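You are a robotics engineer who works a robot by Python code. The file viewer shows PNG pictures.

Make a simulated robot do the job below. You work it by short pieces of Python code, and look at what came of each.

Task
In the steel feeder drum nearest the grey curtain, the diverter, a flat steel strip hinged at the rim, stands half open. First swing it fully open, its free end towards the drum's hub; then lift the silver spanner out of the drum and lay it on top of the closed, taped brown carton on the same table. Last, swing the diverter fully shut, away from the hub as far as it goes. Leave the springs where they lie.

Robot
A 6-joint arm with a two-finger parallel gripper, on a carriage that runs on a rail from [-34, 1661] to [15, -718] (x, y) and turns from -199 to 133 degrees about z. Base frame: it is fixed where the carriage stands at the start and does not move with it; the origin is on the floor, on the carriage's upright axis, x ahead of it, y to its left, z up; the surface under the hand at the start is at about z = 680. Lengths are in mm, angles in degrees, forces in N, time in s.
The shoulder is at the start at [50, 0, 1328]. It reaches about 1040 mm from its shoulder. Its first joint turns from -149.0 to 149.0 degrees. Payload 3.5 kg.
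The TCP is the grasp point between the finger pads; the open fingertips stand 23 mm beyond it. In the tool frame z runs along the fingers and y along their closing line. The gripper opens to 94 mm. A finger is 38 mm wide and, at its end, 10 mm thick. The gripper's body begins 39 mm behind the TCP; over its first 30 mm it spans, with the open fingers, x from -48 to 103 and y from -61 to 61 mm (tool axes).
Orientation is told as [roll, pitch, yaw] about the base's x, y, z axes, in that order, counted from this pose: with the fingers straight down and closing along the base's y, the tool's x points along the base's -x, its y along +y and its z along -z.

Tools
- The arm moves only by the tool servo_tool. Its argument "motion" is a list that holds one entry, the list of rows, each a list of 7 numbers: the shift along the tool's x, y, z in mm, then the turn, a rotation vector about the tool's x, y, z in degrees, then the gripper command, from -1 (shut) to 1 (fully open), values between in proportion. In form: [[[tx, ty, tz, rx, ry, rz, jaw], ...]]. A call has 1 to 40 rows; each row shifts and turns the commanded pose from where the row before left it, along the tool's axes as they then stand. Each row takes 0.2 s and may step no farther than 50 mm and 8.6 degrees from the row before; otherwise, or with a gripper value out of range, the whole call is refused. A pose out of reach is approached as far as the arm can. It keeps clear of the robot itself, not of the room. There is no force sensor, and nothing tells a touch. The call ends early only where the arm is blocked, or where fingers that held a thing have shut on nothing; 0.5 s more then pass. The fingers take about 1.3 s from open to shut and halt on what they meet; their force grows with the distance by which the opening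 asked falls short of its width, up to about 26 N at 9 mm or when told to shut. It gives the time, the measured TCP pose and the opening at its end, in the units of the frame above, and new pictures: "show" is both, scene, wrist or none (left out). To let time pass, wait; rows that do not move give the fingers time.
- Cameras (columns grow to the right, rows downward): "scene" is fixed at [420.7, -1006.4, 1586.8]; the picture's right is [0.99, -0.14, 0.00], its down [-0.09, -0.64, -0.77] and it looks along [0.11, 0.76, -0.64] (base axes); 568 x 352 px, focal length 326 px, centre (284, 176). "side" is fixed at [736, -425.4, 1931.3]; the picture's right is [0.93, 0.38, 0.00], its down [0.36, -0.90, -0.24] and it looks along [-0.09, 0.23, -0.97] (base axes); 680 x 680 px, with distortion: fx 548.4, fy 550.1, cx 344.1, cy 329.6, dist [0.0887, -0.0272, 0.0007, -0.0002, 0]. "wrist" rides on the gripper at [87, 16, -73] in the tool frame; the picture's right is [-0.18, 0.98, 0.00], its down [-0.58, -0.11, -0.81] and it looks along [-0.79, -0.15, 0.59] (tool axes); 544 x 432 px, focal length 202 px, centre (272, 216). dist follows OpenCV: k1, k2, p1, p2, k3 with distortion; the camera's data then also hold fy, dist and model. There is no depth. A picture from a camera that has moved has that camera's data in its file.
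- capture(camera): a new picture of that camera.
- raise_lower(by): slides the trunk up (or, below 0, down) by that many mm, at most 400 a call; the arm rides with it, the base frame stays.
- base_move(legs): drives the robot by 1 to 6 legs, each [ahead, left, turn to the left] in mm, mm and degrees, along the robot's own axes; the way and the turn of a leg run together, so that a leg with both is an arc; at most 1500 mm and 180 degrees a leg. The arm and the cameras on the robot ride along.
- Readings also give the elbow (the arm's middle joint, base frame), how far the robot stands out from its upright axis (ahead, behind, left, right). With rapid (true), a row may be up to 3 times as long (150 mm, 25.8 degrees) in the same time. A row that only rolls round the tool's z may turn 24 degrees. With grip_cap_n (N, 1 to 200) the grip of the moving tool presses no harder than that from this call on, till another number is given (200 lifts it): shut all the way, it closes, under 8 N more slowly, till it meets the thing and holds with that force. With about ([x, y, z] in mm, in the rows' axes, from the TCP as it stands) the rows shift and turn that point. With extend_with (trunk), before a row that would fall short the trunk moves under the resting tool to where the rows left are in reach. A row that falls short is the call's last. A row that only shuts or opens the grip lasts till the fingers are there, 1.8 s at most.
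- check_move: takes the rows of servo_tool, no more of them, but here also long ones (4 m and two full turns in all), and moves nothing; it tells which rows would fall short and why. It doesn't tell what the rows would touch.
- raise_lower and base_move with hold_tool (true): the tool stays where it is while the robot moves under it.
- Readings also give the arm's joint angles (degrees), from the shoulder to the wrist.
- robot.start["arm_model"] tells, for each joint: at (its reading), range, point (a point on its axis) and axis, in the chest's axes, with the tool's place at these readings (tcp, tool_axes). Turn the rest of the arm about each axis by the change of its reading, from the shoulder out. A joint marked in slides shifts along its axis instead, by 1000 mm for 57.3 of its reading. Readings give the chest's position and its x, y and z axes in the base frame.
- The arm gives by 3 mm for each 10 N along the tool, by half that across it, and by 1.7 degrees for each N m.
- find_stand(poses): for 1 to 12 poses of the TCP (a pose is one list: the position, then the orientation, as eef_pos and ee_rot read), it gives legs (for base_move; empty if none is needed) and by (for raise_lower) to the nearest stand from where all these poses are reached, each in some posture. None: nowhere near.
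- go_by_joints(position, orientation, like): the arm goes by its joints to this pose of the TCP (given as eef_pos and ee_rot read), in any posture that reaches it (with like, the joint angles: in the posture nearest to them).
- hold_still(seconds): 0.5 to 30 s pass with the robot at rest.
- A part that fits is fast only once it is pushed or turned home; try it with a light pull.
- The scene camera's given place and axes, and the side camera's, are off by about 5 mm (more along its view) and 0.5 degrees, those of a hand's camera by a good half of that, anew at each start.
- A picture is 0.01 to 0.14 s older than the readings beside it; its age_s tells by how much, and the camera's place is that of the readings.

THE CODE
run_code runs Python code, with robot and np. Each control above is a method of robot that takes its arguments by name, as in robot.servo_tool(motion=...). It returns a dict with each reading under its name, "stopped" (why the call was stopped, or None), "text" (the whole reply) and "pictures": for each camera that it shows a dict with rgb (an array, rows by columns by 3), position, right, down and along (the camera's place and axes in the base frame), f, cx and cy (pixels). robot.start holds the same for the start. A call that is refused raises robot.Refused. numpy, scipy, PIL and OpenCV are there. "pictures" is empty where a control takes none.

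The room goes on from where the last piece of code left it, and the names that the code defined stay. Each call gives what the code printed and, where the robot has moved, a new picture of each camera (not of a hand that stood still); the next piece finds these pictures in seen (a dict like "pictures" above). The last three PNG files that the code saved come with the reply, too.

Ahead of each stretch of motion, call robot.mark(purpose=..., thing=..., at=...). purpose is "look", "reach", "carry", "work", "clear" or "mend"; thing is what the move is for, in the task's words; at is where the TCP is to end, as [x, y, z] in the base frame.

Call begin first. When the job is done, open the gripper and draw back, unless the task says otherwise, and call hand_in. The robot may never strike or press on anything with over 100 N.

Request:
begin()

```text
The code runs in /workdir/runs/start0.
clock: 0.0
eef_pos: [402.3, -364.3, 1156.7]
ee_rot: [-0.1, 0.1, 0.0]
grip_width: 94.0
joint angles: [46.0, 0.0, 3.5, 2.6, 0.0, -90.0, -46.0]
elbow: [328.8, -291.3, 1326.2]
trunk travel left (down, up): [-853.0, 117.0]
robot x, y, heading: [0.1, -1.2, -0.1]
stands out: [454.0, 219.0, 1874.0, 930.0]
chest position: [1.3, -1.6, 1328.1]
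chest axes: [[1.0, 0.0, 0.0], [0.0, 1.0, 0.0], [0.0, 0.0, 1.0]]
at 0 s; pictures: scene, wrist, side
```

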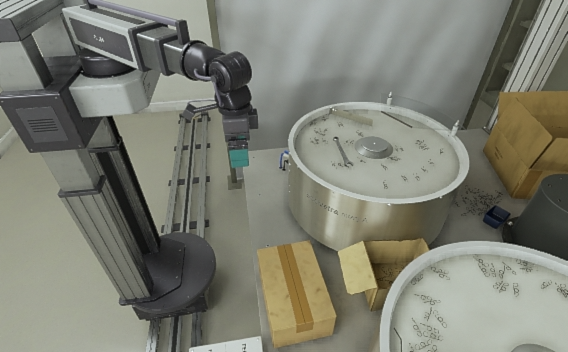

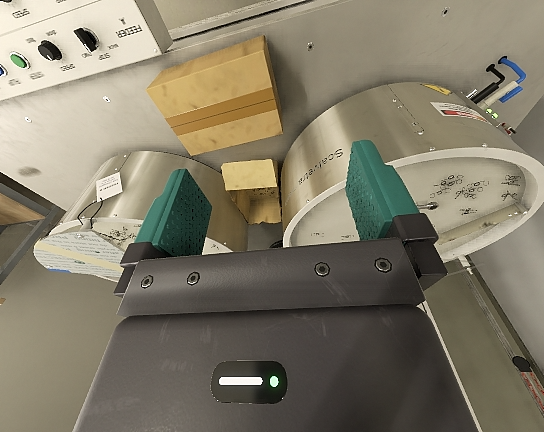

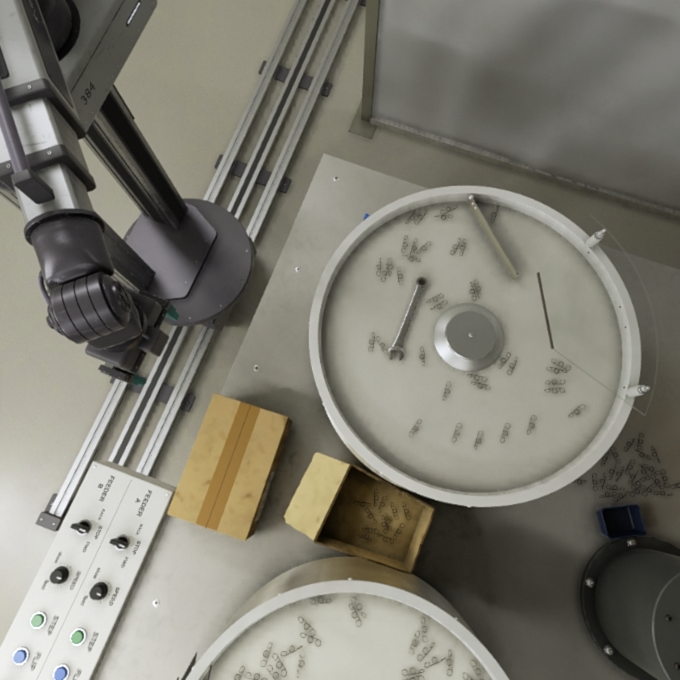

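```python
import numpy as np, cv2
from PIL import Image
s=robot.start
for k,v in s.items():
    if k not in('pictures',): print(k,v)
for c,p in s['pictures'].items():
    print(c,{k:v for k,v in p.items() if k!='rgb'},p['rgb'].shape)
def crop(p,x0,y0,x1,y1,k,name):
    im=p['rgb'] if isinstance(p,dict) else p
    Image.fromarray(im[y0:y1,x0:x1]).resize(((x1-x0)*k,(y1-y0)*k),Image.BICUBIC).save(name)
P=s['pictures']
crop(P['side'],300,170,660,520,3,'a.png')
crop(P['scene'],270,80,480,260,5,'b.png')
crop(P['side'],440,180,570,300,8,'c.png')
```

```text
stopped None
text clock: 0.0
eef_pos: [402.3, -364.3, 1156.7]
ee_rot: [-0.1, 0.1, 0.0]
grip_width: 94.0
joint angles: [46.0, 0.0, 3.5, 2.6, 0.0, -90.0, -46.0]
elbow: [328.8, -291.3, 1326.2]
trunk travel left (down, up): [-853.0, 117.0]
robot x, y, heading: [0.1, -1.2, -0.1]
stands out: [454.0, 219.0, 1874.0, 930.0]
chest position: [1.3, -1.6, 1328.1]
chest axes: [[1.0, 0.0, 0.0], [0.0, 1.0, 0.0], [0.0, 0.0, 1.0]]
clock 0.0
eef_pos [402.3, -364.3, 1156.7]
ee_rot [-0.1, 0.1, 0.0]
grip_width 94.0
joint angles [46.0, 0.0, 3.5, 2.6, 0.0, -90.0, -46.0]
elbow [328.8, -291.3, 1326.2]
trunk travel left (down, up) [-853.0, 117.0]
robot x, y, heading [0.1, -1.2, -0.1]
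stands out [454.0, 219.0, 1874.0, 930.0]
chest position [1.3, -1.6, 1328.1]
chest axes [[1.0, 0.0, 0.0], [0.0, 1.0, 0.0], [0.0, 0.0, 1.0]]
arm_model {'at': [46.04, 0.0, 3.52, 2.61, 0.0, -90.0, -46.04], 'range': [[-147.0, 147.0], [0.0, 0.0], [0.0, 14.0], [0.0, 14.0], [-164.0, 164.0], [-115.0, 115.0], [-172.0, 172.0]], 'point': [[50.0, 0.0, -110.0], [50.0, 0.0, 0.0], [287.0, -245.8, 0.0], [332.5, -292.9, 0.0], [332.5, -292.9, 0.0], [401.9, -364.9, 0.0], [401.9, -364.9, -65.0]], 'axis': [[0.0, 0.0, -1.0], [0.0, 0.0, 0.0], [0.6942, -0.7198, 0.0], [0.6942, -0.7198, 0.0], [0.6942, -0.7198, 0.0], [-0.7198, -0.6942, 0.0001], [-0.0001, 0.0, -1.0]], 'slides': [False, False, True, True, False, False, False], 'tcp': [401.9, -364.9, -172.0], 'tool_axes': [[-1.0, 0.0, 0.0001], [0.0, 1.0, 0.0], [-0.0001, 0.0, -1.0]]}
scene {'position': array([  420.7, -1006.4,  1586.8]), 'right': array([ 0.9898, -0.1426,  0.    ]), 'down': array([-0.0917, -0.6364, -0.7658]), 'along': array([ 0.1092,  0.758 , -0.643 ]), 'f': 326.4, 'cx': 284.0, 'cy': 176.0, 'age_s': 0.027} (352, 568, 3)
wrist {'position': array([ 314.9, -349.9, 1229.6]), 'right': array([ 0.184 ,  0.9829, -0.0015]), 'down': array([ 0.5818, -0.1076,  0.8062]), 'along': array([ 0.7923, -0.1491, -0.5917]), 'f': 202.2, 'cx': 272.0, 'cy': 216.0, 'age_s': 0.044} (432, 544, 3)
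side {'position': array([ 736. , -425.4, 1931.3]), 'right': array([0.9269, 0.3752, 0.    ]), 'down': array([ 0.3639, -0.8988, -0.2445]), 'along': array([-0.0917,  0.2266, -0.9697]), 'f': 548.4, 'cx': 344.1, 'cy': 329.6, 'fy': 550.1, 'dist': array([ 0.0887, -0.0272,  0.0007, -0.0002,  0.    ]), 'model': 'radial', 'age_s': 0.025} (680, 680, 3)
at 0 s; pictures: a.png, b.png, c.png
```

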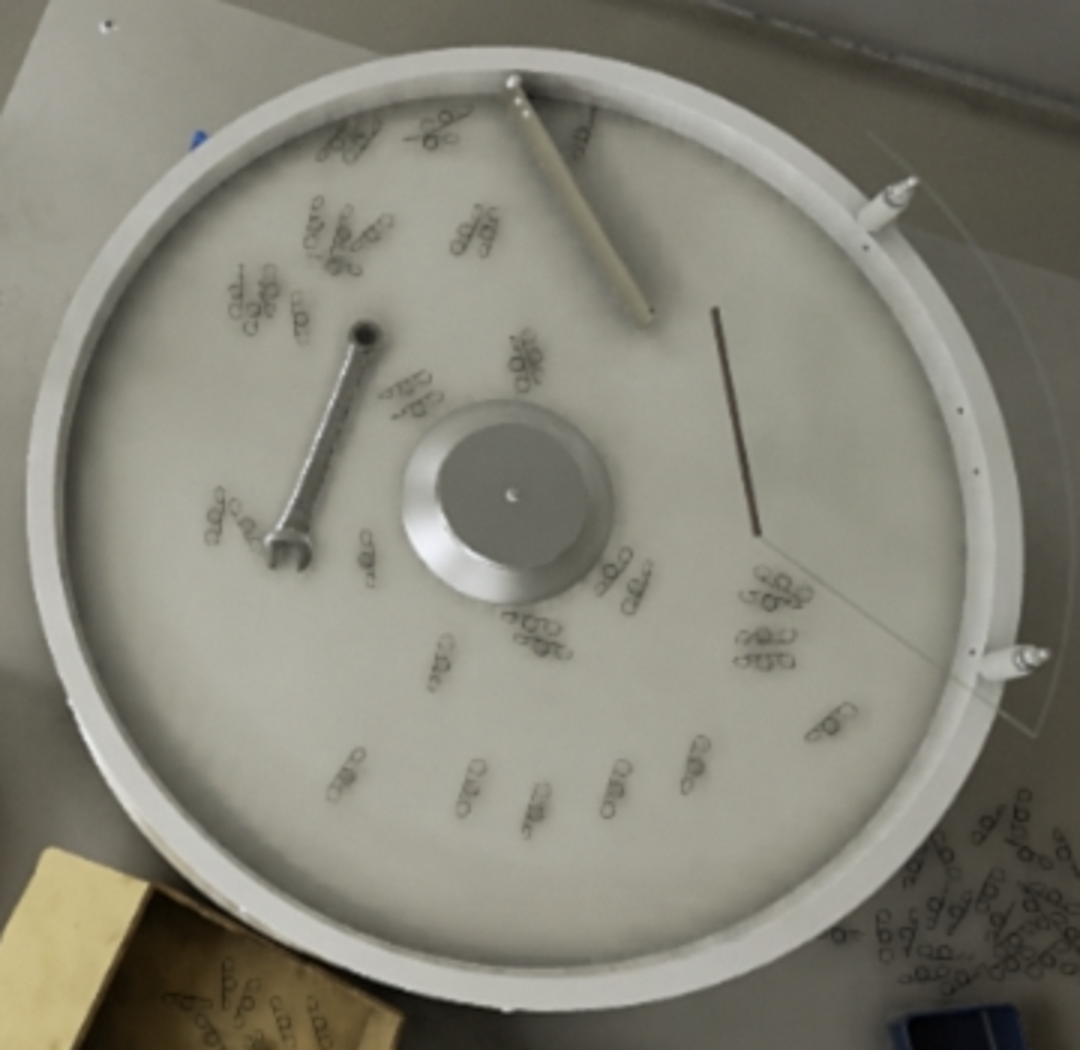

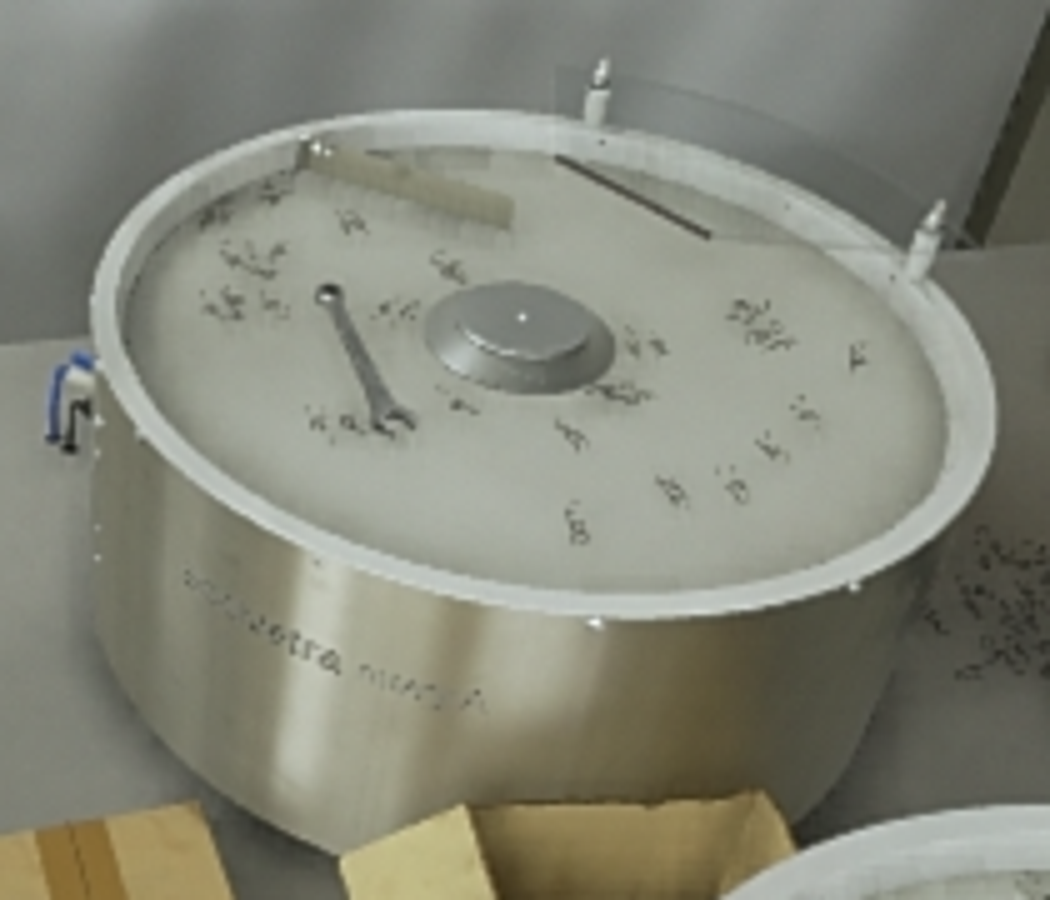

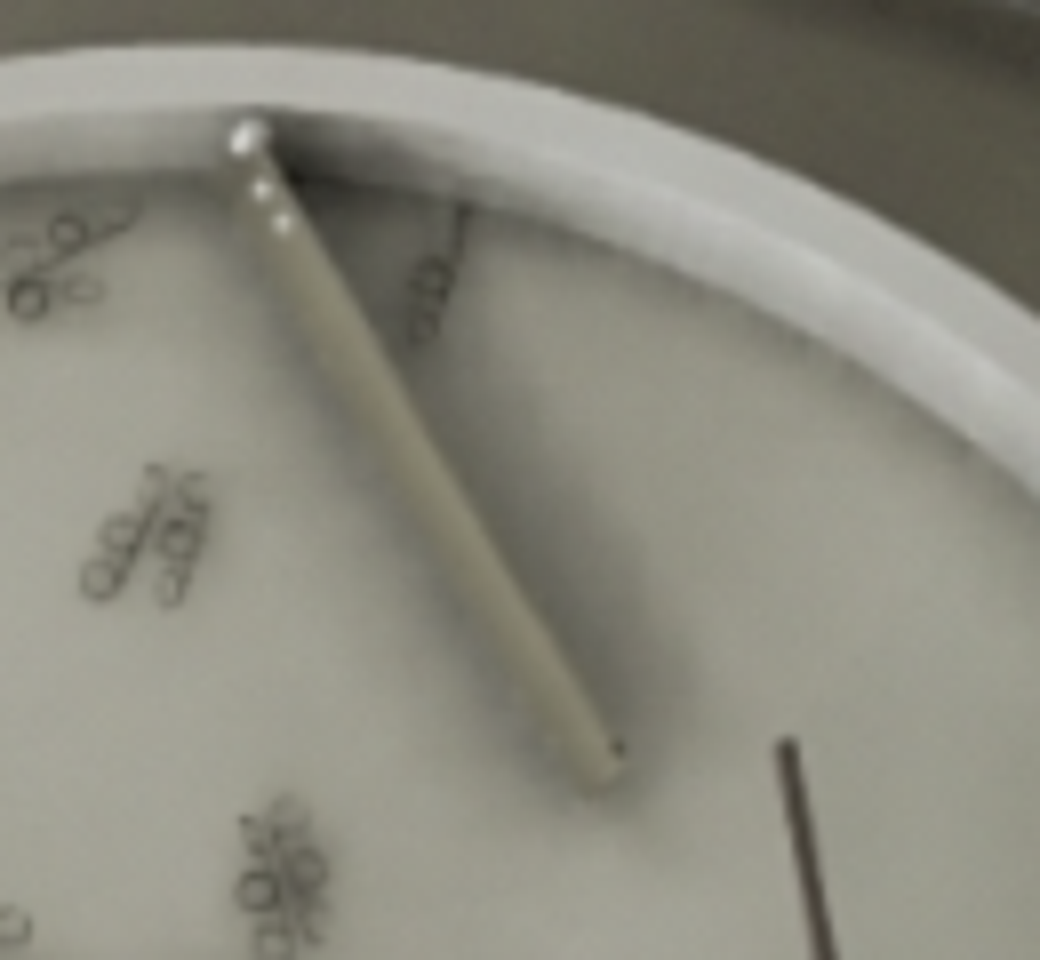

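```python
def ray(p,u,v):
    fy=p.get('fy',p['f'])
    if 'dist' in p and p['dist'] is not None:
        K=np.array([[p['f'],0,p['cx']],[0,fy,p['cy']],[0,0,1.]])
        x,y=cv2.undistortPoints(np.array([[[u,v]]],float),K,np.array(p['dist'],float))[0,0]
    else:
        x,y=(u-p['cx'])/p['f'],(v-p['cy'])/fy
    d=np.array(p['along'])+x*np.array(p['right'])+y*np.array(p['down'])
    return np.array(p['position'],float),d/np.linalg.norm(d)
def proj(p,X):
    X=np.atleast_2d(np.array(X,float))-p['position']
    c=np.stack([X@p['right'],X@p['down'],X@p['along']],1)
    fy=p.get('fy',p['f'])
    K=np.array([[p['f'],0,p['cx']],[0,fy,p['cy']],[0,0,1.]])
    d=np.array(p.get('dist',np.zeros(5)),float)
    return cv2.projectPoints(c,np.zeros(3),np.zeros(3),K,d)[0][:,0]
def tri(*obs):
    A=np.zeros((3,3));b=np.zeros(3);rs=[]
    for p,u,v in obs:
        o,d=ray(p,u,v);M=np.eye(3)-np.outer(d,d);A+=M;b+=M@o;rs.append((o,M))
    X=np.linalg.solve(A,b)
    return X.round(1),[round(float(np.linalg.norm(M@(X-o))),1) for o,M in rs]
def onz(p,u,v,z):
    o,d=ray(p,u,v);return (o+d*(z-o[2])/d[2]).round(1)
# stack several captures to reduce grain
def avg(cam,n=8):
    ps=[robot.capture(camera=cam)['pictures'][cam] for i in range(n)]
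    p=dict(ps[0]);p['rgb']=np.mean([q['rgb'].astype(float) for q in ps],0).round().astype(np.uint8);return p
S0=avg('side');C0=avg('scene');W0=avg('wrist',3)
A=lambda x,y:(S0,300+x/3-.5,170+y/3-.5)
B=lambda x,y:(C0,270+x/5-.5,80+y/5-.5)
for n,a,b in [('hub top',(512,494),(521,316)),('ring',(364,334),(328,294)),('post1 top',(912,182),(603,62)),('post2 top',(1045,654),(940,203)),('post1 base',(868,222),(594,124)),('post2 base',(985,668),(917,277)),('bar a',(715,310),(557,158)),('bar b',(758,535),(711,237)),('hinge top',(514,81),(305,140)),('tip top',(652,315),(513,200)),('jaw',(289,548),(393,420)),('guard c1',(868,131),(555,66)),('guard c2',(1035,736),(985,250))]:
    print(n,tri(A(*a),B(*b)))
crop(C0,320,85,420,145,10,'a.png')
crop(S0,360,260,460,380,9,'b.png')
crop(S0,450,180,670,430,5,'c.png')
```

```text
hub top (array([ 862.4, -116.8,  946.2]), [1.4, 1.4])
ring (array([743.8, -48.2, 931. ]), [2.2, 2.2])
post1 top (array([1010.3,  132.5, 1007.5]), [1.5, 1.5])
post2 top (array([1151.9, -114.1, 1010. ]), [2.3, 2.3])
post1 base (array([1009.6,  126.9,  956.4]), [3.3, 3.3])
post2 base (array([1151.2, -116.6,  951.7]), [4.9, 4.9])
bar a (array([932.7,  22.3, 988.1]), [2.3, 2.3])
bar b (array([ 996.5, -100.9,  988.6]), [2.7, 2.7])
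hinge top (array([773.6, 141.1, 952.4]), [2.0, 2.0])
tip top (array([904.3,  20.7, 955.5]), [1.8, 1.8])
jaw (array([ 748.6, -195.8,  928.3]), [2.0, 2.0])
guard c1 (array([983.2, 163.7, 991.5]), [3.6, 3.6])
guard c2 (array([1164.2, -156.3,  997. ]), [2.7, 2.7])
at 0 s; pictures: a.png, b.png, c.png
```

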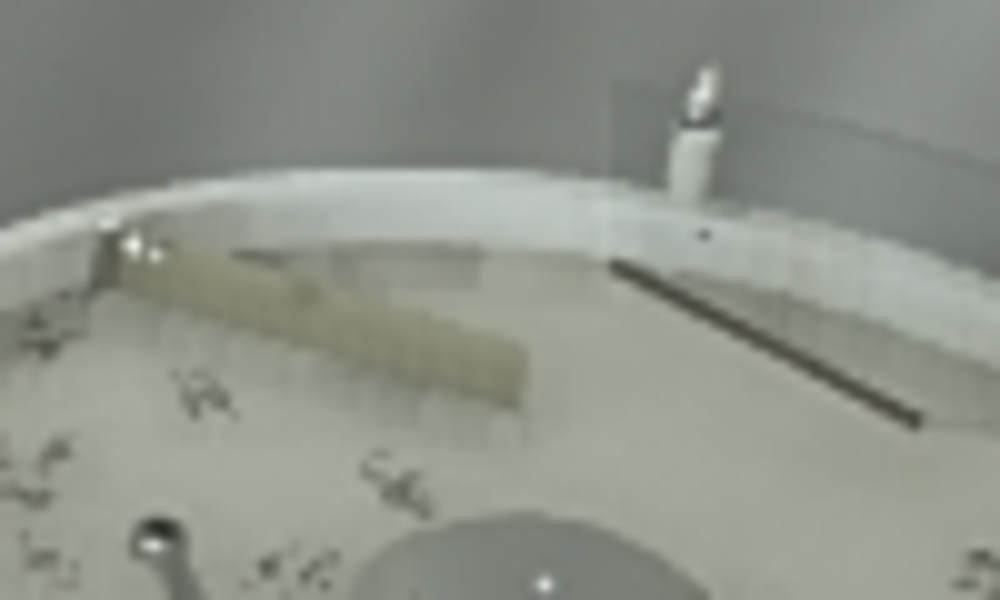

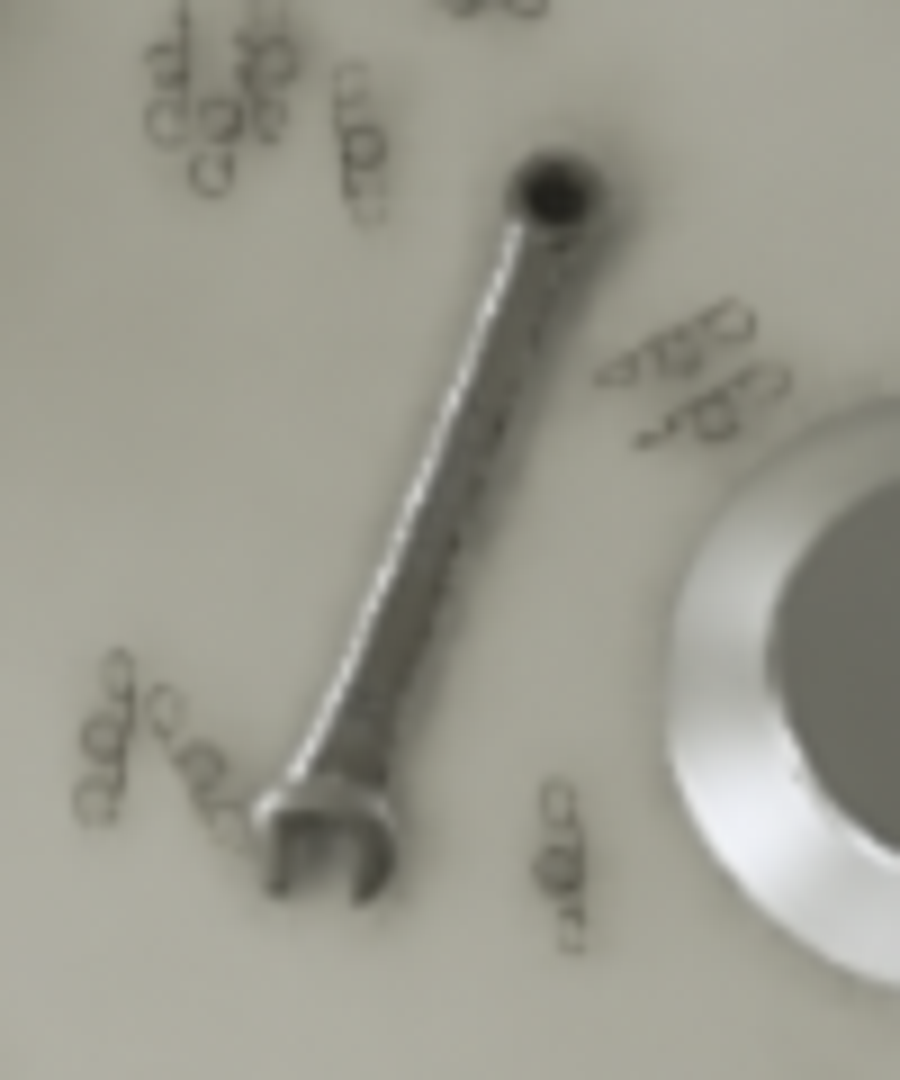

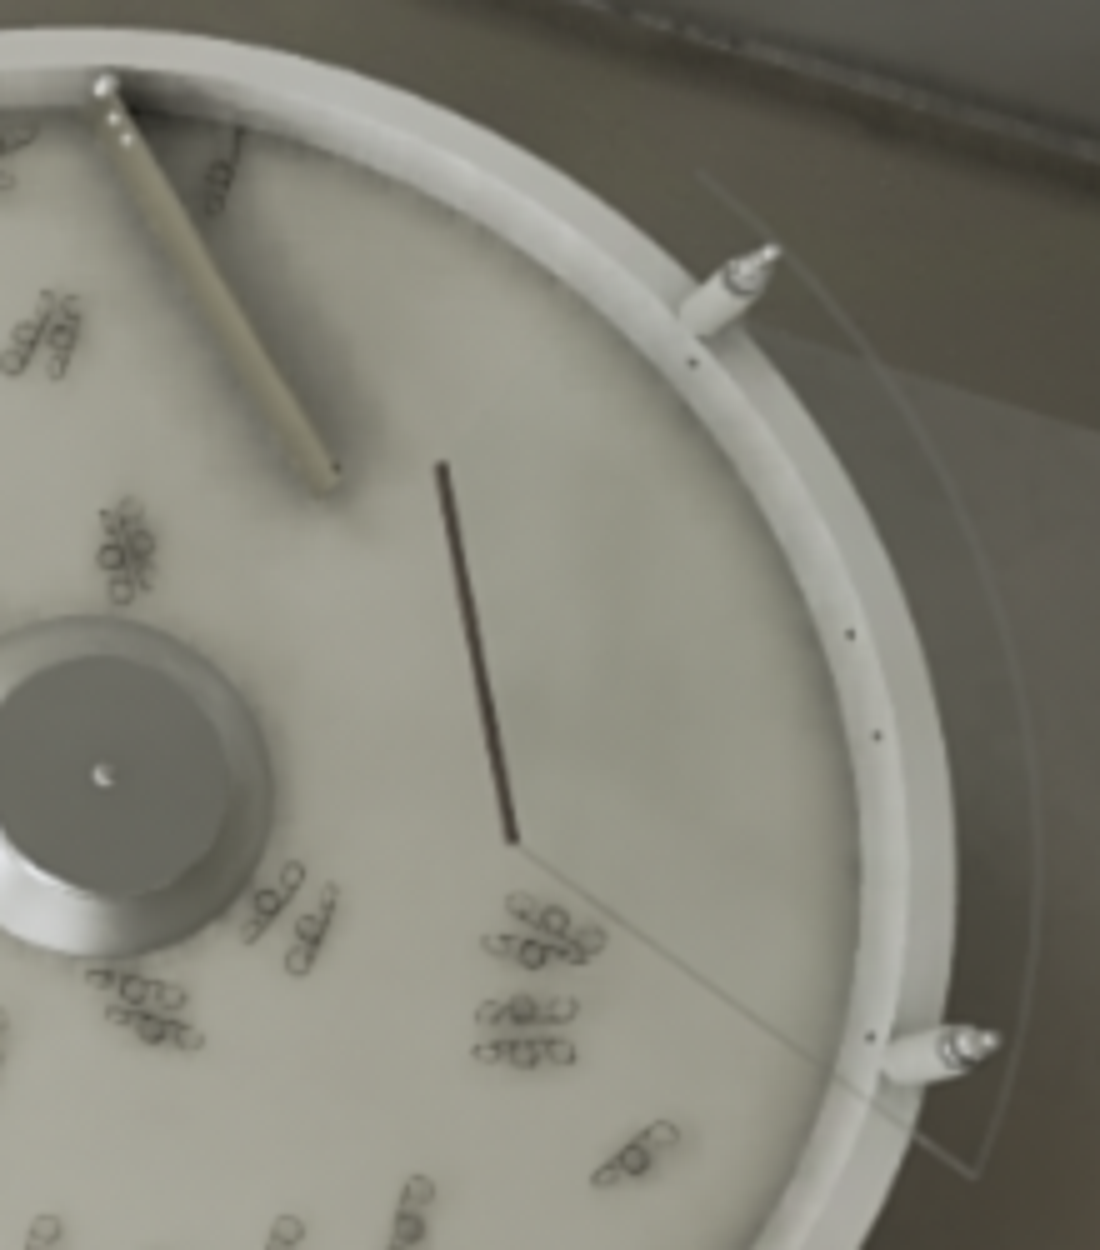

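```python
crop(S0,150,380,310,550,6,'a.png')
crop(C0,245,230,350,352,8,'b.png')
crop(W0,130,20,300,170,6,'c.png')
for n,a,b in [('s1',(347,772),(577,523)),('s2',(471,787),(672,490)),('s3',(537,808),(735,484)),('s4',(617,787),(772,446)),('s5',(696,763),(806,411)),('s6',(832,722),(857,354)),('s7',(442,661),(571,434)),('s8',(367,557),(459,402)),('s9',(526,360),(448,266)),('s10',(477,230),(351,222)),('s11',(437,130),(273,192))]:
    print(n,tri(A(*a),B(*b)))
for rows in ([[0,0,100,0,0,0,1]],[[0,0,40,0,0,0,1]],[[0,0,400,0,0,0,1]],[[-460,420,130,0,0,42,1]]):
    print(robot.check_move(motion=[rows])['text'])
```

```text
s1 (array([ 829.2, -310.9,  928.4]), [2.5, 2.5])
s2 (array([ 899.6, -290.9,  929.2]), [1.7, 1.7])
s3 (array([ 941.3, -288.1,  927.1]), [3.3, 3.3])
s4 (array([ 980.1, -258.7,  929.8]), [2.9, 2.9])
s5 (array([1018.7, -227.8,  930.4]), [3.2, 3.2])
s6 (array([1084.1, -174.1,  931.7]), [2.4, 2.4])
s7 (array([ 859.4, -226.2,  927.7]), [1.8, 1.8])
s8 (array([ 796.3, -183.8,  929.2]), [3.1, 3.1])
s9 (array([843.3, -25.4, 930.9]), [0.4, 0.4])
s10 (array([786.9,  44.9, 932.2]), [2.2, 2.2])
s11 (array([739.4, 102.6, 929.6]), [2.2, 2.2])
would fall short: row 1 (row 1: the arm can't take that pose from this posture; short by 100.0 mm and 0.0 degrees; the last pose is in reach with the trunk moved by -100.0 mm; with extend_with the robot looks for a place from which the rows are in reach)
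would fall short: row 1 (row 1: the arm can't take that pose from this posture; short by 40.0 mm and 0.0 degrees; no clear posture reaches the last pose from here; with extend_with the robot looks for a place from which the rows are in reach)
would fall short: row 1 (row 1: the arm can't take that pose from this posture; short by 400.0 mm and 0.0 degrees; the last pose is in reach with the trunk moved by -400.0 mm; with extend_with the robot looks for a place from which the rows are in reach)
would fall short: row 1 (row 1: the arm can't take that pose from this posture; short by 624.0 mm and 41.0 degrees; no clear posture reaches the last pose from here; with extend_with the robot looks for a place from which the rows are in reach)
at 0 s; pictures: scene, wrist, side, a.png, b.png, c.png
```

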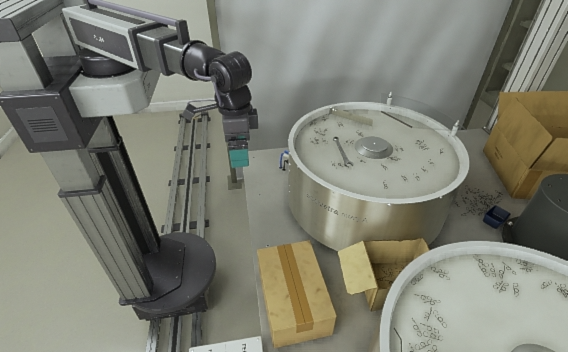

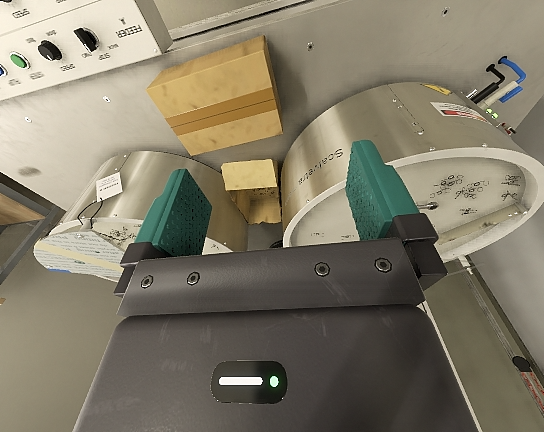

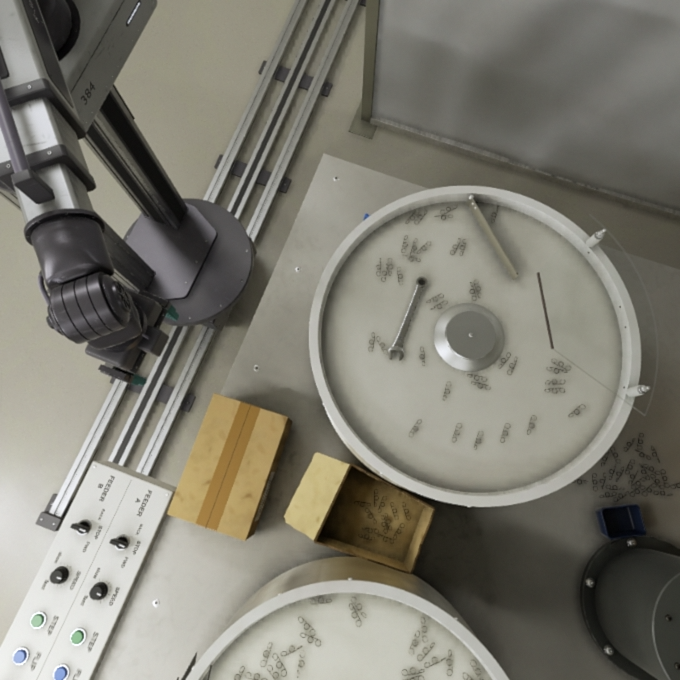

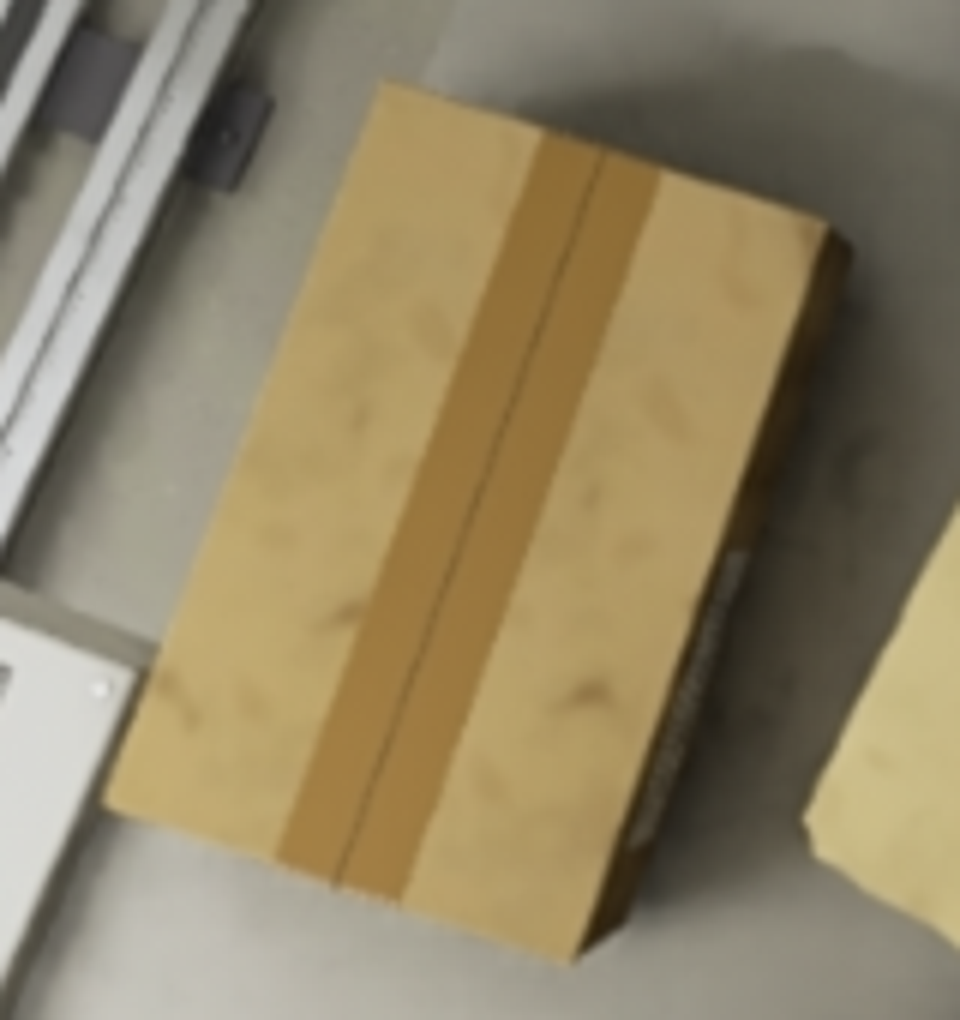

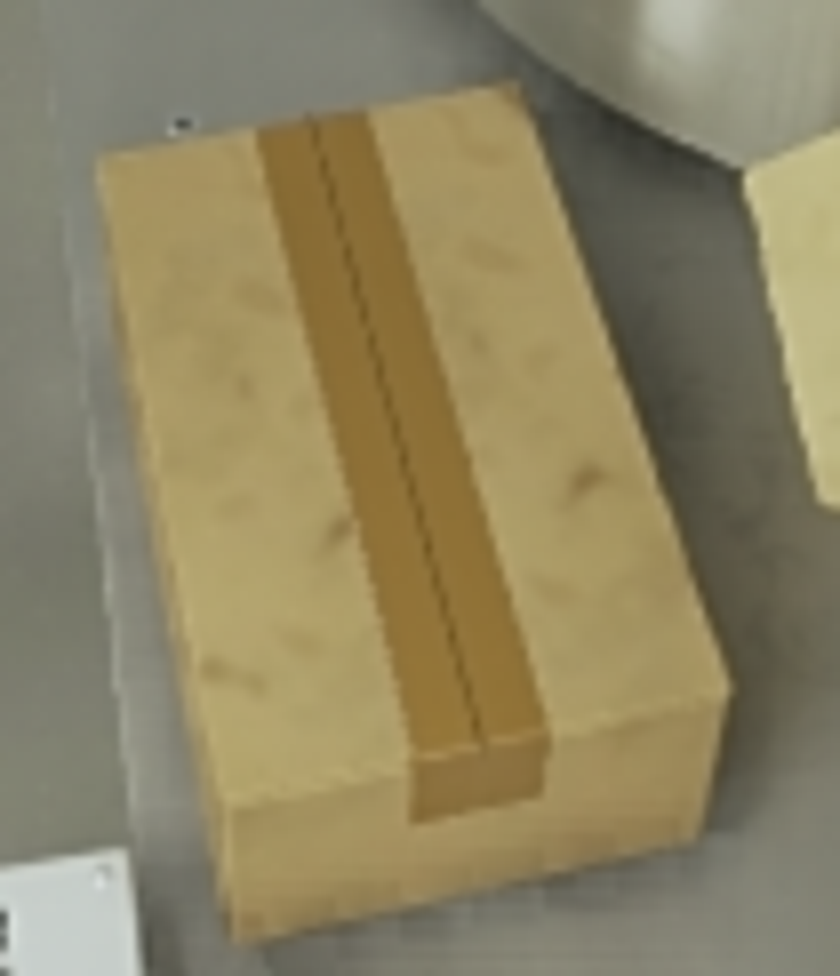

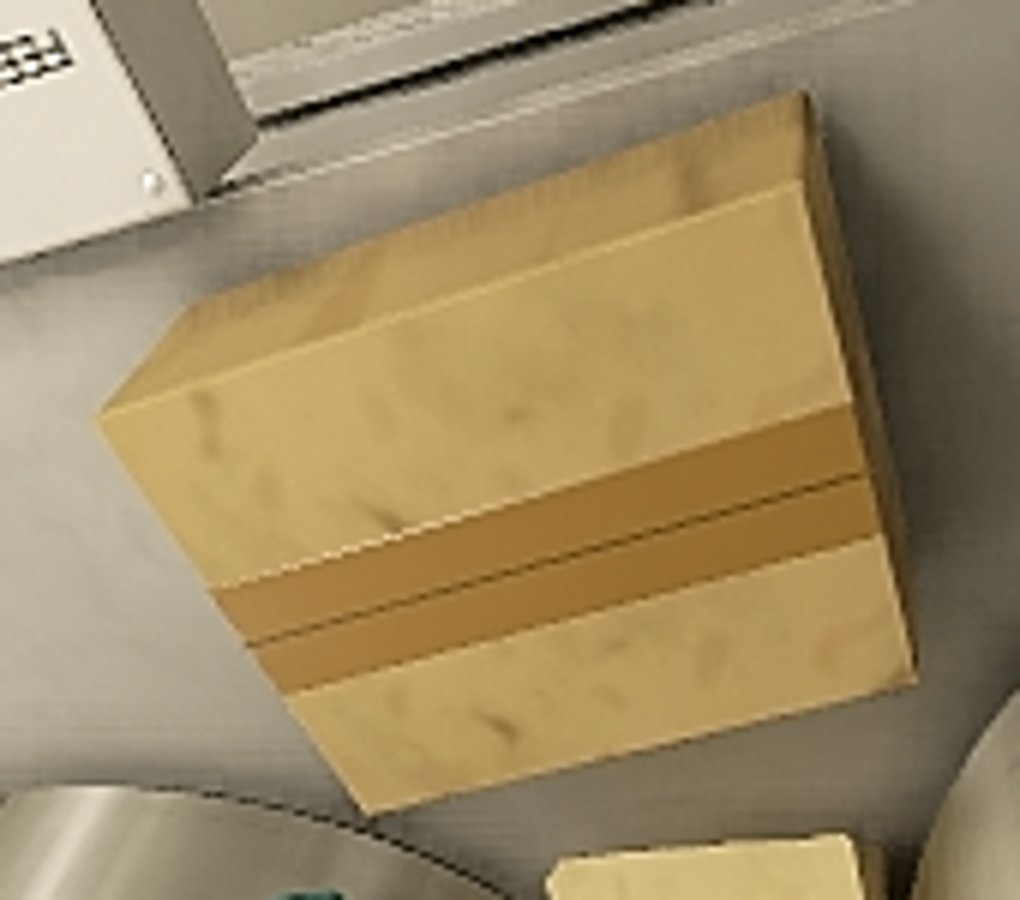

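```python
from scipy.spatial.transform import Rotation as Rot
def cr(p,x0,y0,k): return lambda x,y:(p,x0+x/k-.5,y0+y/k-.5)
a=cr(S0,150,380,6);b=cr(C0,245,230,8);c=cr(W0,130,20,6)
cart=[[a(384,78),b(97,157),c(800,180)],[a(829,222),b(518,82),c(916,681)],[a(574,964),b(733,690),c(368,816)],[a(102,805),b(226,808),c(97,421)],[a(590,692),b(584,480),c(500,728)],[a(606,150),b(309,118),c(864,475)],[a(336,886),b(482,746),c(247,646)]]
for o in cart: print(tri(*o),tri(*o[:2]))
R0=np.diag([-1.,1,-1])
def Rof(rpy): return Rot.from_euler('xyz',rpy,degrees=True).as_matrix()@R0
def rows_from(p,R,poses):
    out=[]
    for q,Q,j in poses:
        t=R.T@(np.array(q,float)-p);r=Rot.from_matrix(R.T@Q).as_rotvec(degrees=True)
        out.append([*map(float,t),*map(float,r),float(j)]);p,R=np.array(q,float),Q
    return out
p0=np.array(s['eef_pos']);Rs=Rof(s['ee_rot'])
for dz in (5,10,20,25,30,35,50):
    print(dz,robot.check_move(motion=[[[0,0,dz,0,0,0,1]]])['text'])
for q,y in (([870,52,1156.7],-42.6),([915,120,1156.7],-10),([810,10,1156.7],-75),([746,-122,1156.7],-88),([746,-122,1156.7],92),([540,-450,1156.7],-88),([540,-450,1156.7],92)):
    print(q,y,robot.check_move(motion=[rows_from(p0,Rs,[(q,Rof([0,0,y]),0)])])['text'])
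```

```text
(array([ 425. , -385.8,  780.9]), [1.6, 1.2, 2.0]) (array([ 425.5, -384.5,  779.9]), [0.9, 0.9])
(array([ 589.2, -374.6,  782.3]), [2.4, 1.9, 2.6]) (array([ 589.8, -372.9,  781.5]), [1.6, 1.6])
(array([ 607.7, -622. ,  782.9]), [3.3, 2.1, 2.3]) (array([ 608.5, -620.4,  779.2]), [2.1, 2.1])
(array([ 444.3, -634.3,  779.6]), [2.9, 2.3, 1.6]) (array([ 444.3, -633.1,  776.1]), [2.2, 2.2])
(array([ 577. , -545.1,  784.5]), [3.5, 1.7, 3.2]) (array([ 577.9, -542.7,  780.6]), [1.6, 1.6])
(array([ 507.4, -381. ,  783.8]), [2.5, 0.7, 2.4]) (array([ 507.6, -378.7,  781.2]), [0.9, 0.9])
(array([ 525.8, -628.6,  782.9]), [2.8, 1.8, 2.3]) (array([ 526.3, -627.1,  779.3]), [1.7, 1.7])
5 would fall short: row 1 (row 1: the arm can't take that pose from this posture; short by 5.0 mm and 0.0 degrees; no clear posture reaches the last pose from here; with extend_with the robot looks for a place from which the rows are in reach)
10 would fall short: row 1 (row 1: the arm can't take that pose from this posture; short by 10.0 mm and 0.0 degrees; no clear posture reaches the last pose from here; with extend_with the robot looks for a place from which the rows are in reach)
20 would fall short: row 1 (row 1: the arm can't take that pose from this posture; short by 20.0 mm and 0.0 degrees; no clear posture reaches the last pose from here; with extend_with the robot looks for a place from which the rows are in reach)
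25 would fall short: row 1 (row 1: the arm can't take that pose from this posture; short by 25.0 mm and 0.0 degrees; no clear posture reaches the last pose from here; with extend_with the robot looks for a place from which the rows are in reach)
30 would fall short: row 1 (row 1: the arm can't take that pose from this posture; short by 30.0 mm and 0.0 degrees; no clear posture reaches the last pose from here; with extend_with the robot looks for a place from which the rows are in reach)
35 would fall short: row 1 (row 1: the arm can't take that pose from this posture; short by 35.0 mm and 0.0 degrees; no clear posture reaches the last pose from here; with extend_with the robot looks for a place from which the rows are in reach)
50 would fall short: row 1 (row 1: the arm can't take that pose from this posture; short by 50.0 mm and 0.0 degrees; the last pose is in reach with the trunk moved by -50.0 mm; with extend_with the robot looks for a place from which the rows are in reach)
[870, 52, 1156.7] -42.6 every row is in reach
[915, 120, 1156.7] -10 every row is in reach
[810, 10, 1156.7] -75 every row is in reach
[746, -122, 1156.7] -88 every row is in reach
[746, -122, 1156.7] 92 every row is in reach
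[540, -450, 1156.7] -88 every row is in reach
[540, -450, 1156.7] 92 every row is in reach
at 0 s; pictures: scene, wrist, side
```

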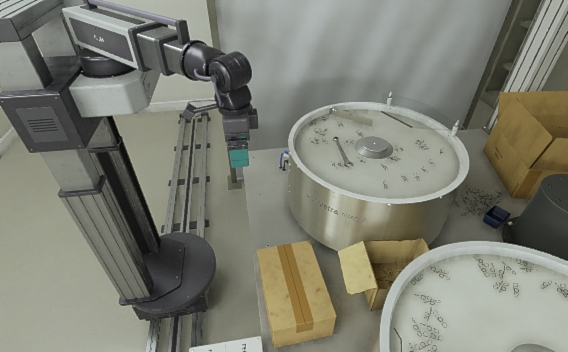

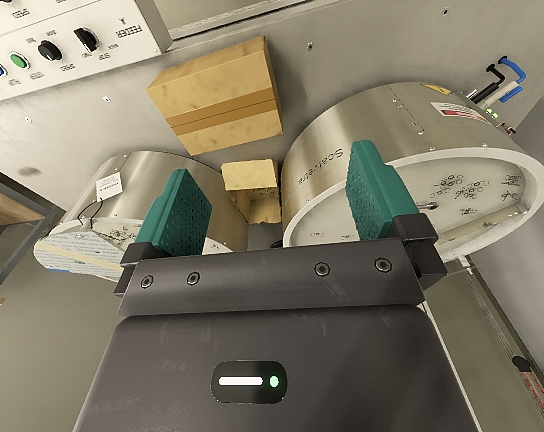

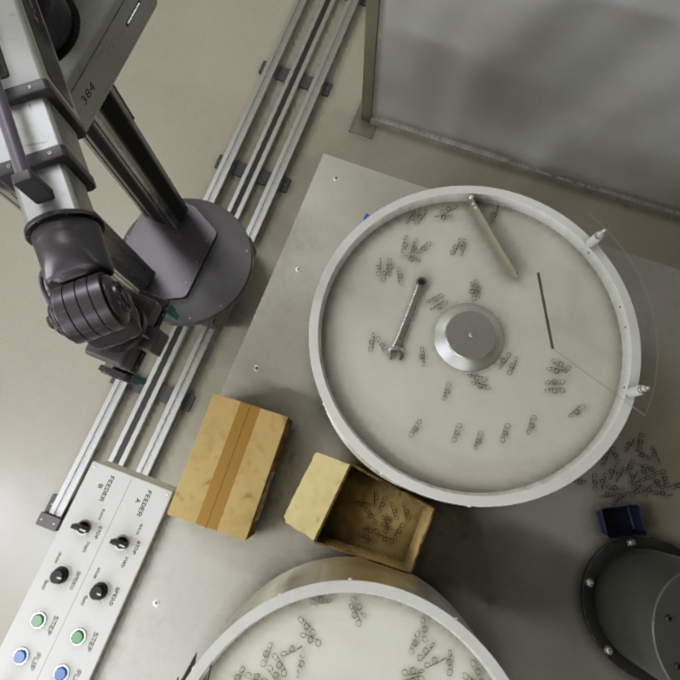

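```python
def jaw(w): return w/47.-1
def show(r): print({k:r.get(k) for k in('stopped','clock','eef_pos','ee_rot','grip_width','joint angles')})
cmd={'p':np.array(s['eef_pos'],float),'R':Rof([0,0,0]),'yaw':0.,'j':1.}
def glide(xy,yaw,j,n,**kw):
    p=cmd['p'];q=np.array([xy[0],xy[1],p[2]])
    ps=[]
    for i in range(1,n+1):
        u=(1-np.cos(np.pi*i/n))/2
        ps.append((p+(q-p)*u,Rof([0,0,cmd['yaw']+(yaw-cmd['yaw'])*u]),cmd['j']+(j-cmd['j'])*u))
    r=robot.servo_tool(motion=[rows_from(p,cmd['R'],ps)],**kw)
    cmd.update(p=q,R=ps[-1][1],yaw=yaw,j=j);show(r);return r
def lift(by):
    r=robot.raise_lower(by=float(by));cmd['p']=cmd['p']+[0,0,by];show(r);return r
robot.mark(purpose='reach',thing='diverter',at=[865.6,56.5,961])
r=glide([865.6,56.5],-42.6,jaw(36),21)
W1=avg('wrist',4);S1=avg('side',4);C1=avg('scene',4);r1=r
if r['stopped'] is None:
    r=lift(-145)
    W2=avg('wrist',4);S2=avg('side',4);C2=avg('scene',4);r2=r
    crop(W1,0,0,544,432,2,'a.png');crop(W2,0,0,544,432,2,'b.png')
print(r['text'])
```

```text
{'stopped': None, 'clock': 4.7, 'eef_pos': [864.8, 56.7, 1156.5], 'ee_rot': [-0.1, 0.0, -42.5], 'grip_width': 36.9, 'joint angles': [-4.0, 0.0, 12.4, 11.6, 0.0, -90.1, 46.5]}
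{'stopped': None, 'clock': 6.9, 'eef_pos': [864.2, 56.3, 1011.3], 'ee_rot': [-0.1, 0.0, -42.5], 'grip_width': 36.9, 'joint angles': [-4.0, 0.0, 12.4, 11.6, 0.0, -90.1, 46.5]}
clock: 6.9
eef_pos: [864.2, 56.3, 1011.3]
ee_rot: [-0.1, 0.0, -42.5]
grip_width: 36.9
joint angles: [-4.0, 0.0, 12.4, 11.6, 0.0, -90.1, 46.5]
elbow: [764.3, 48.6, 1182.8]
trunk travel left (down, up): [-708.0, 262.0]
robot x, y, heading: [0.1, -1.2, -0.1]
stands out: [918.0, 218.0, 1874.0, 930.0]
chest position: [0.4, 0.1, 1182.3]
chest axes: [[1.0, 0.0, 0.0001], [0.0, 1.0, 0.0], [-0.0001, 0.0, 1.0]]
at 7 s; pictures: scene, wrist, side, a.png, b.png
```

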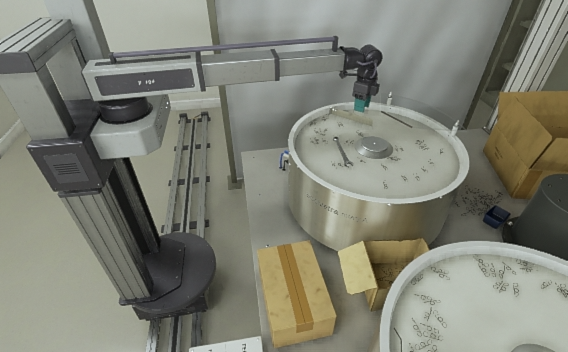

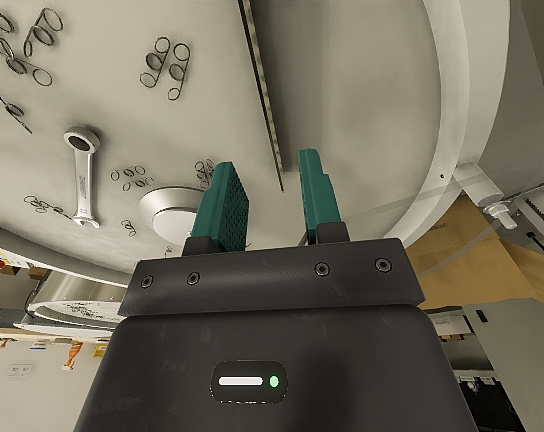

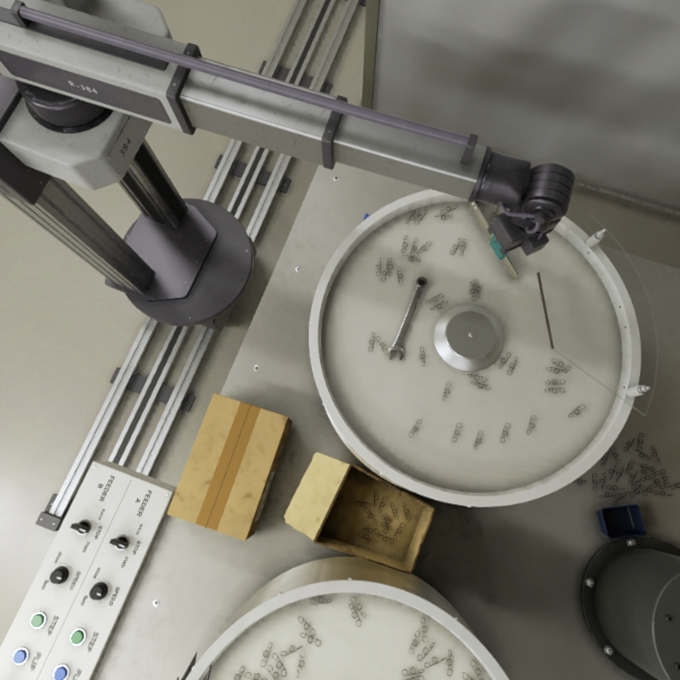

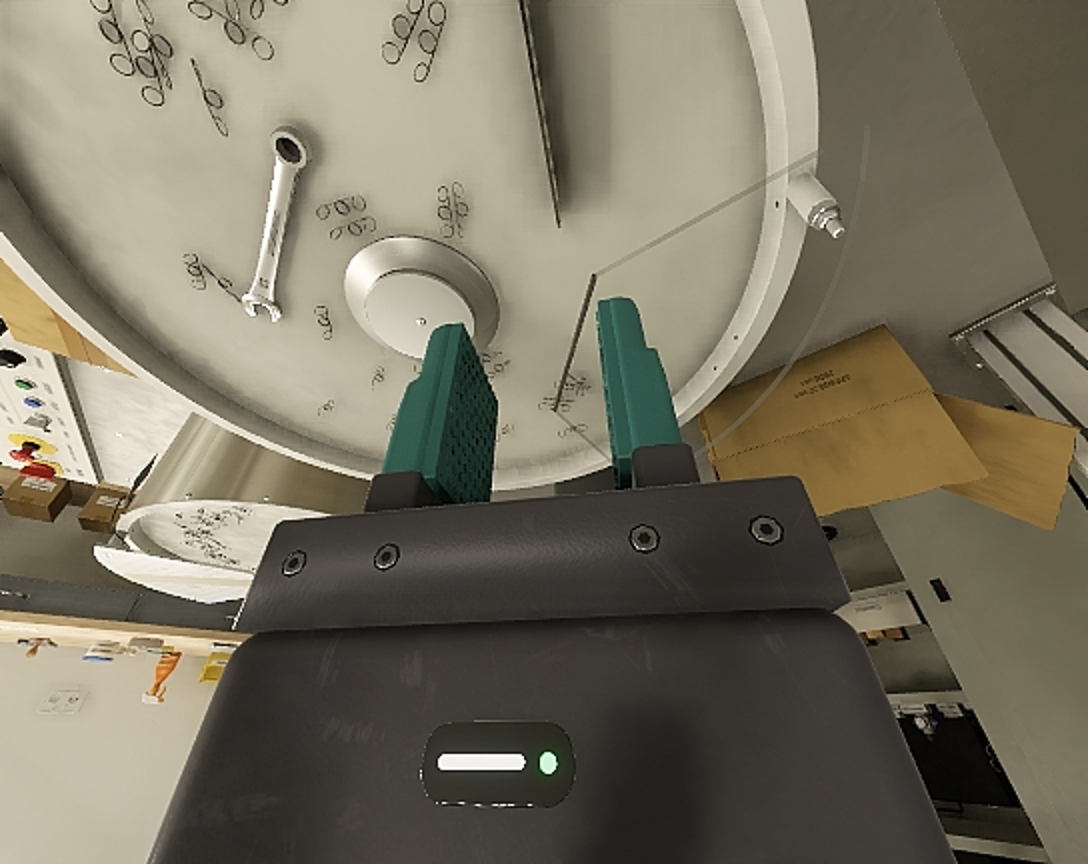

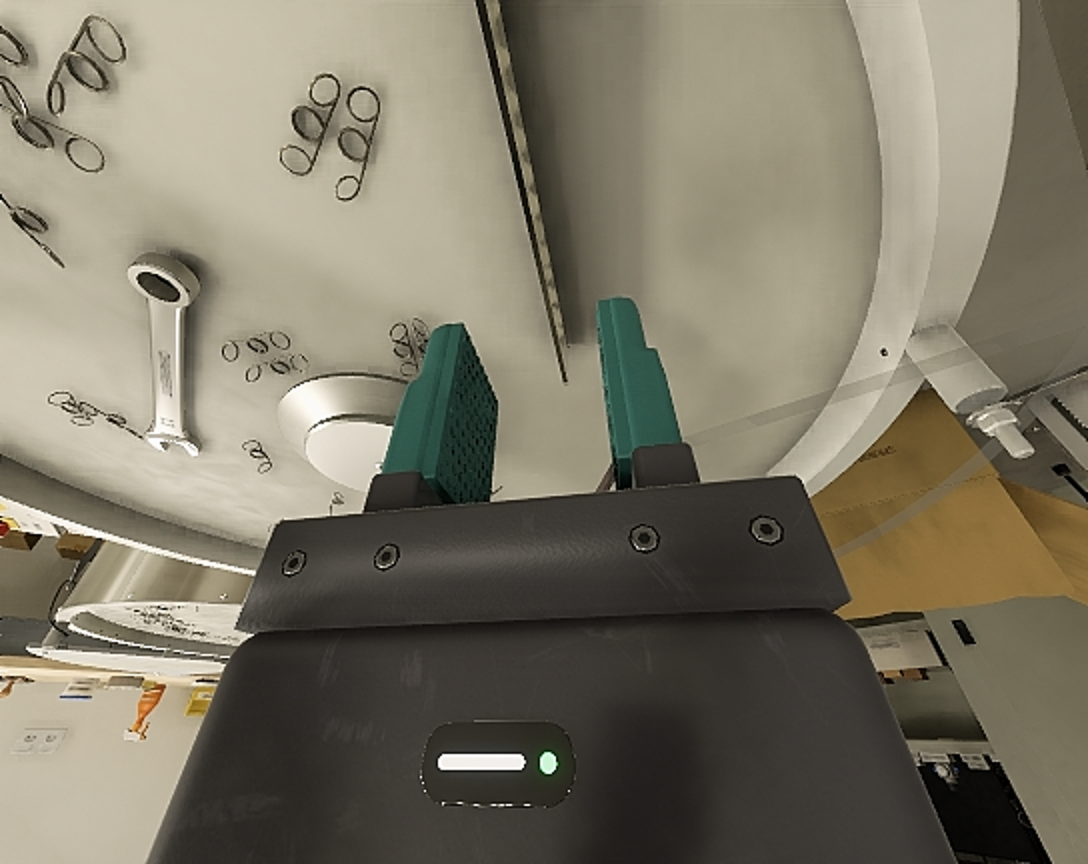

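```python
w1=cr(W1,0,0,2);w2=cr(W2,0,0,2)
for n,p,q in [('tip top',(559,227),(565,383)),('spring a',(422,72),(347,187)),('spring b',(392,54),(295,160)),('spring c',(437,13),(364,104)),('ring',(288,149),(159,285)),('hole',(777,204),(884,352)),('post top',(838,233),(1022,454)),('spring d',(323,212),(230,351)),('spring e',(263,47),(85,154))]:
    print(n,tri(w1(*p),w2(*q)))
print(W2['position'],W1['position'])
for z in (950,955):
    print(z,onz(*w2(565,383),z),onz(*w2(480,0),z),onz(*w1(559,227),z),onz(*w1(520,0),z))
# fingertips predicted
Rr=Rof(r2['ee_rot']);pp=np.array(r2['eef_pos'])
im=cv2.resize(W2['rgb'][120:270,170:370],None,fx=5,fy=5,interpolation=cv2.INTER_CUBIC)
for sy in(-1,1):
  for x in(-19,19):
    for y in (18.45,28.45):
        u=proj(W2,pp+Rr@[x,sy*y,23])[0];cv2.circle(im,(int((u[0]+.5-170)*5),int((u[1]+.5-120)*5)),4,(255,0,0),-1)
Image.fromarray(im).save('a.png')
def over(p,x0,y0,x1,y1,k,pts,name):
    im=cv2.resize(p['rgb'][y0:y1,x0:x1],None,fx=k,fy=k,interpolation=cv2.INTER_CUBIC)
    for u in proj(p,pts): cv2.circle(im,(int((u[0]+.5-x0)*k),int((u[1]+.5-y0)*k)),3,(255,0,0),-1)
    Image.fromarray(im).save(name)
tips=[pp+Rr@[x,y,23] for x in(-19,19) for y in(-28.45,-18.45,18.45,28.45)]
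over(S2,460,180,570,290,9,tips,'b.png');over(C2,325,70,405,140,12,tips,'c.png')
```

```text
tip top (array([903.3,  19.9, 951. ]), [0.0, 0.0])
spring a (array([793.5,  33.8, 929.3]), [0.3, 0.3])
spring b (array([776.7,  30.4, 927. ]), [0.5, 0.5])
spring c (array([790.3,  59.8, 925.6]), [0.1, 0.1])
ring (array([740.9, -51.7, 932.7]), [0.0, 0.0])
hole (array([1014.6,  117.8,  942.1]), [0.4, 0.4])
post top (array([1009.7,  132.1, 1008.2]), [0.3, 0.3])
spring d (array([767.5, -82.4, 928.8]), [0.1, 0.1])
spring e (array([719.8,  -8.9, 928.5]), [0.0, 0.0])
[ 811.2  127.1 1084.1] [ 812.1  127.1 1229.6]
950 [903.9  19.1 950. ] [808.6 105.4 950. ] [903.6  19.6 950. ] [821.9  92.8 950. ]
955 [900.4  23.1 955. ] [808.7 106.2 955. ] [902.   21.5 955. ] [821.7  93.4 955. ]
at 7 s; pictures: a.png, b.png, c.png
```

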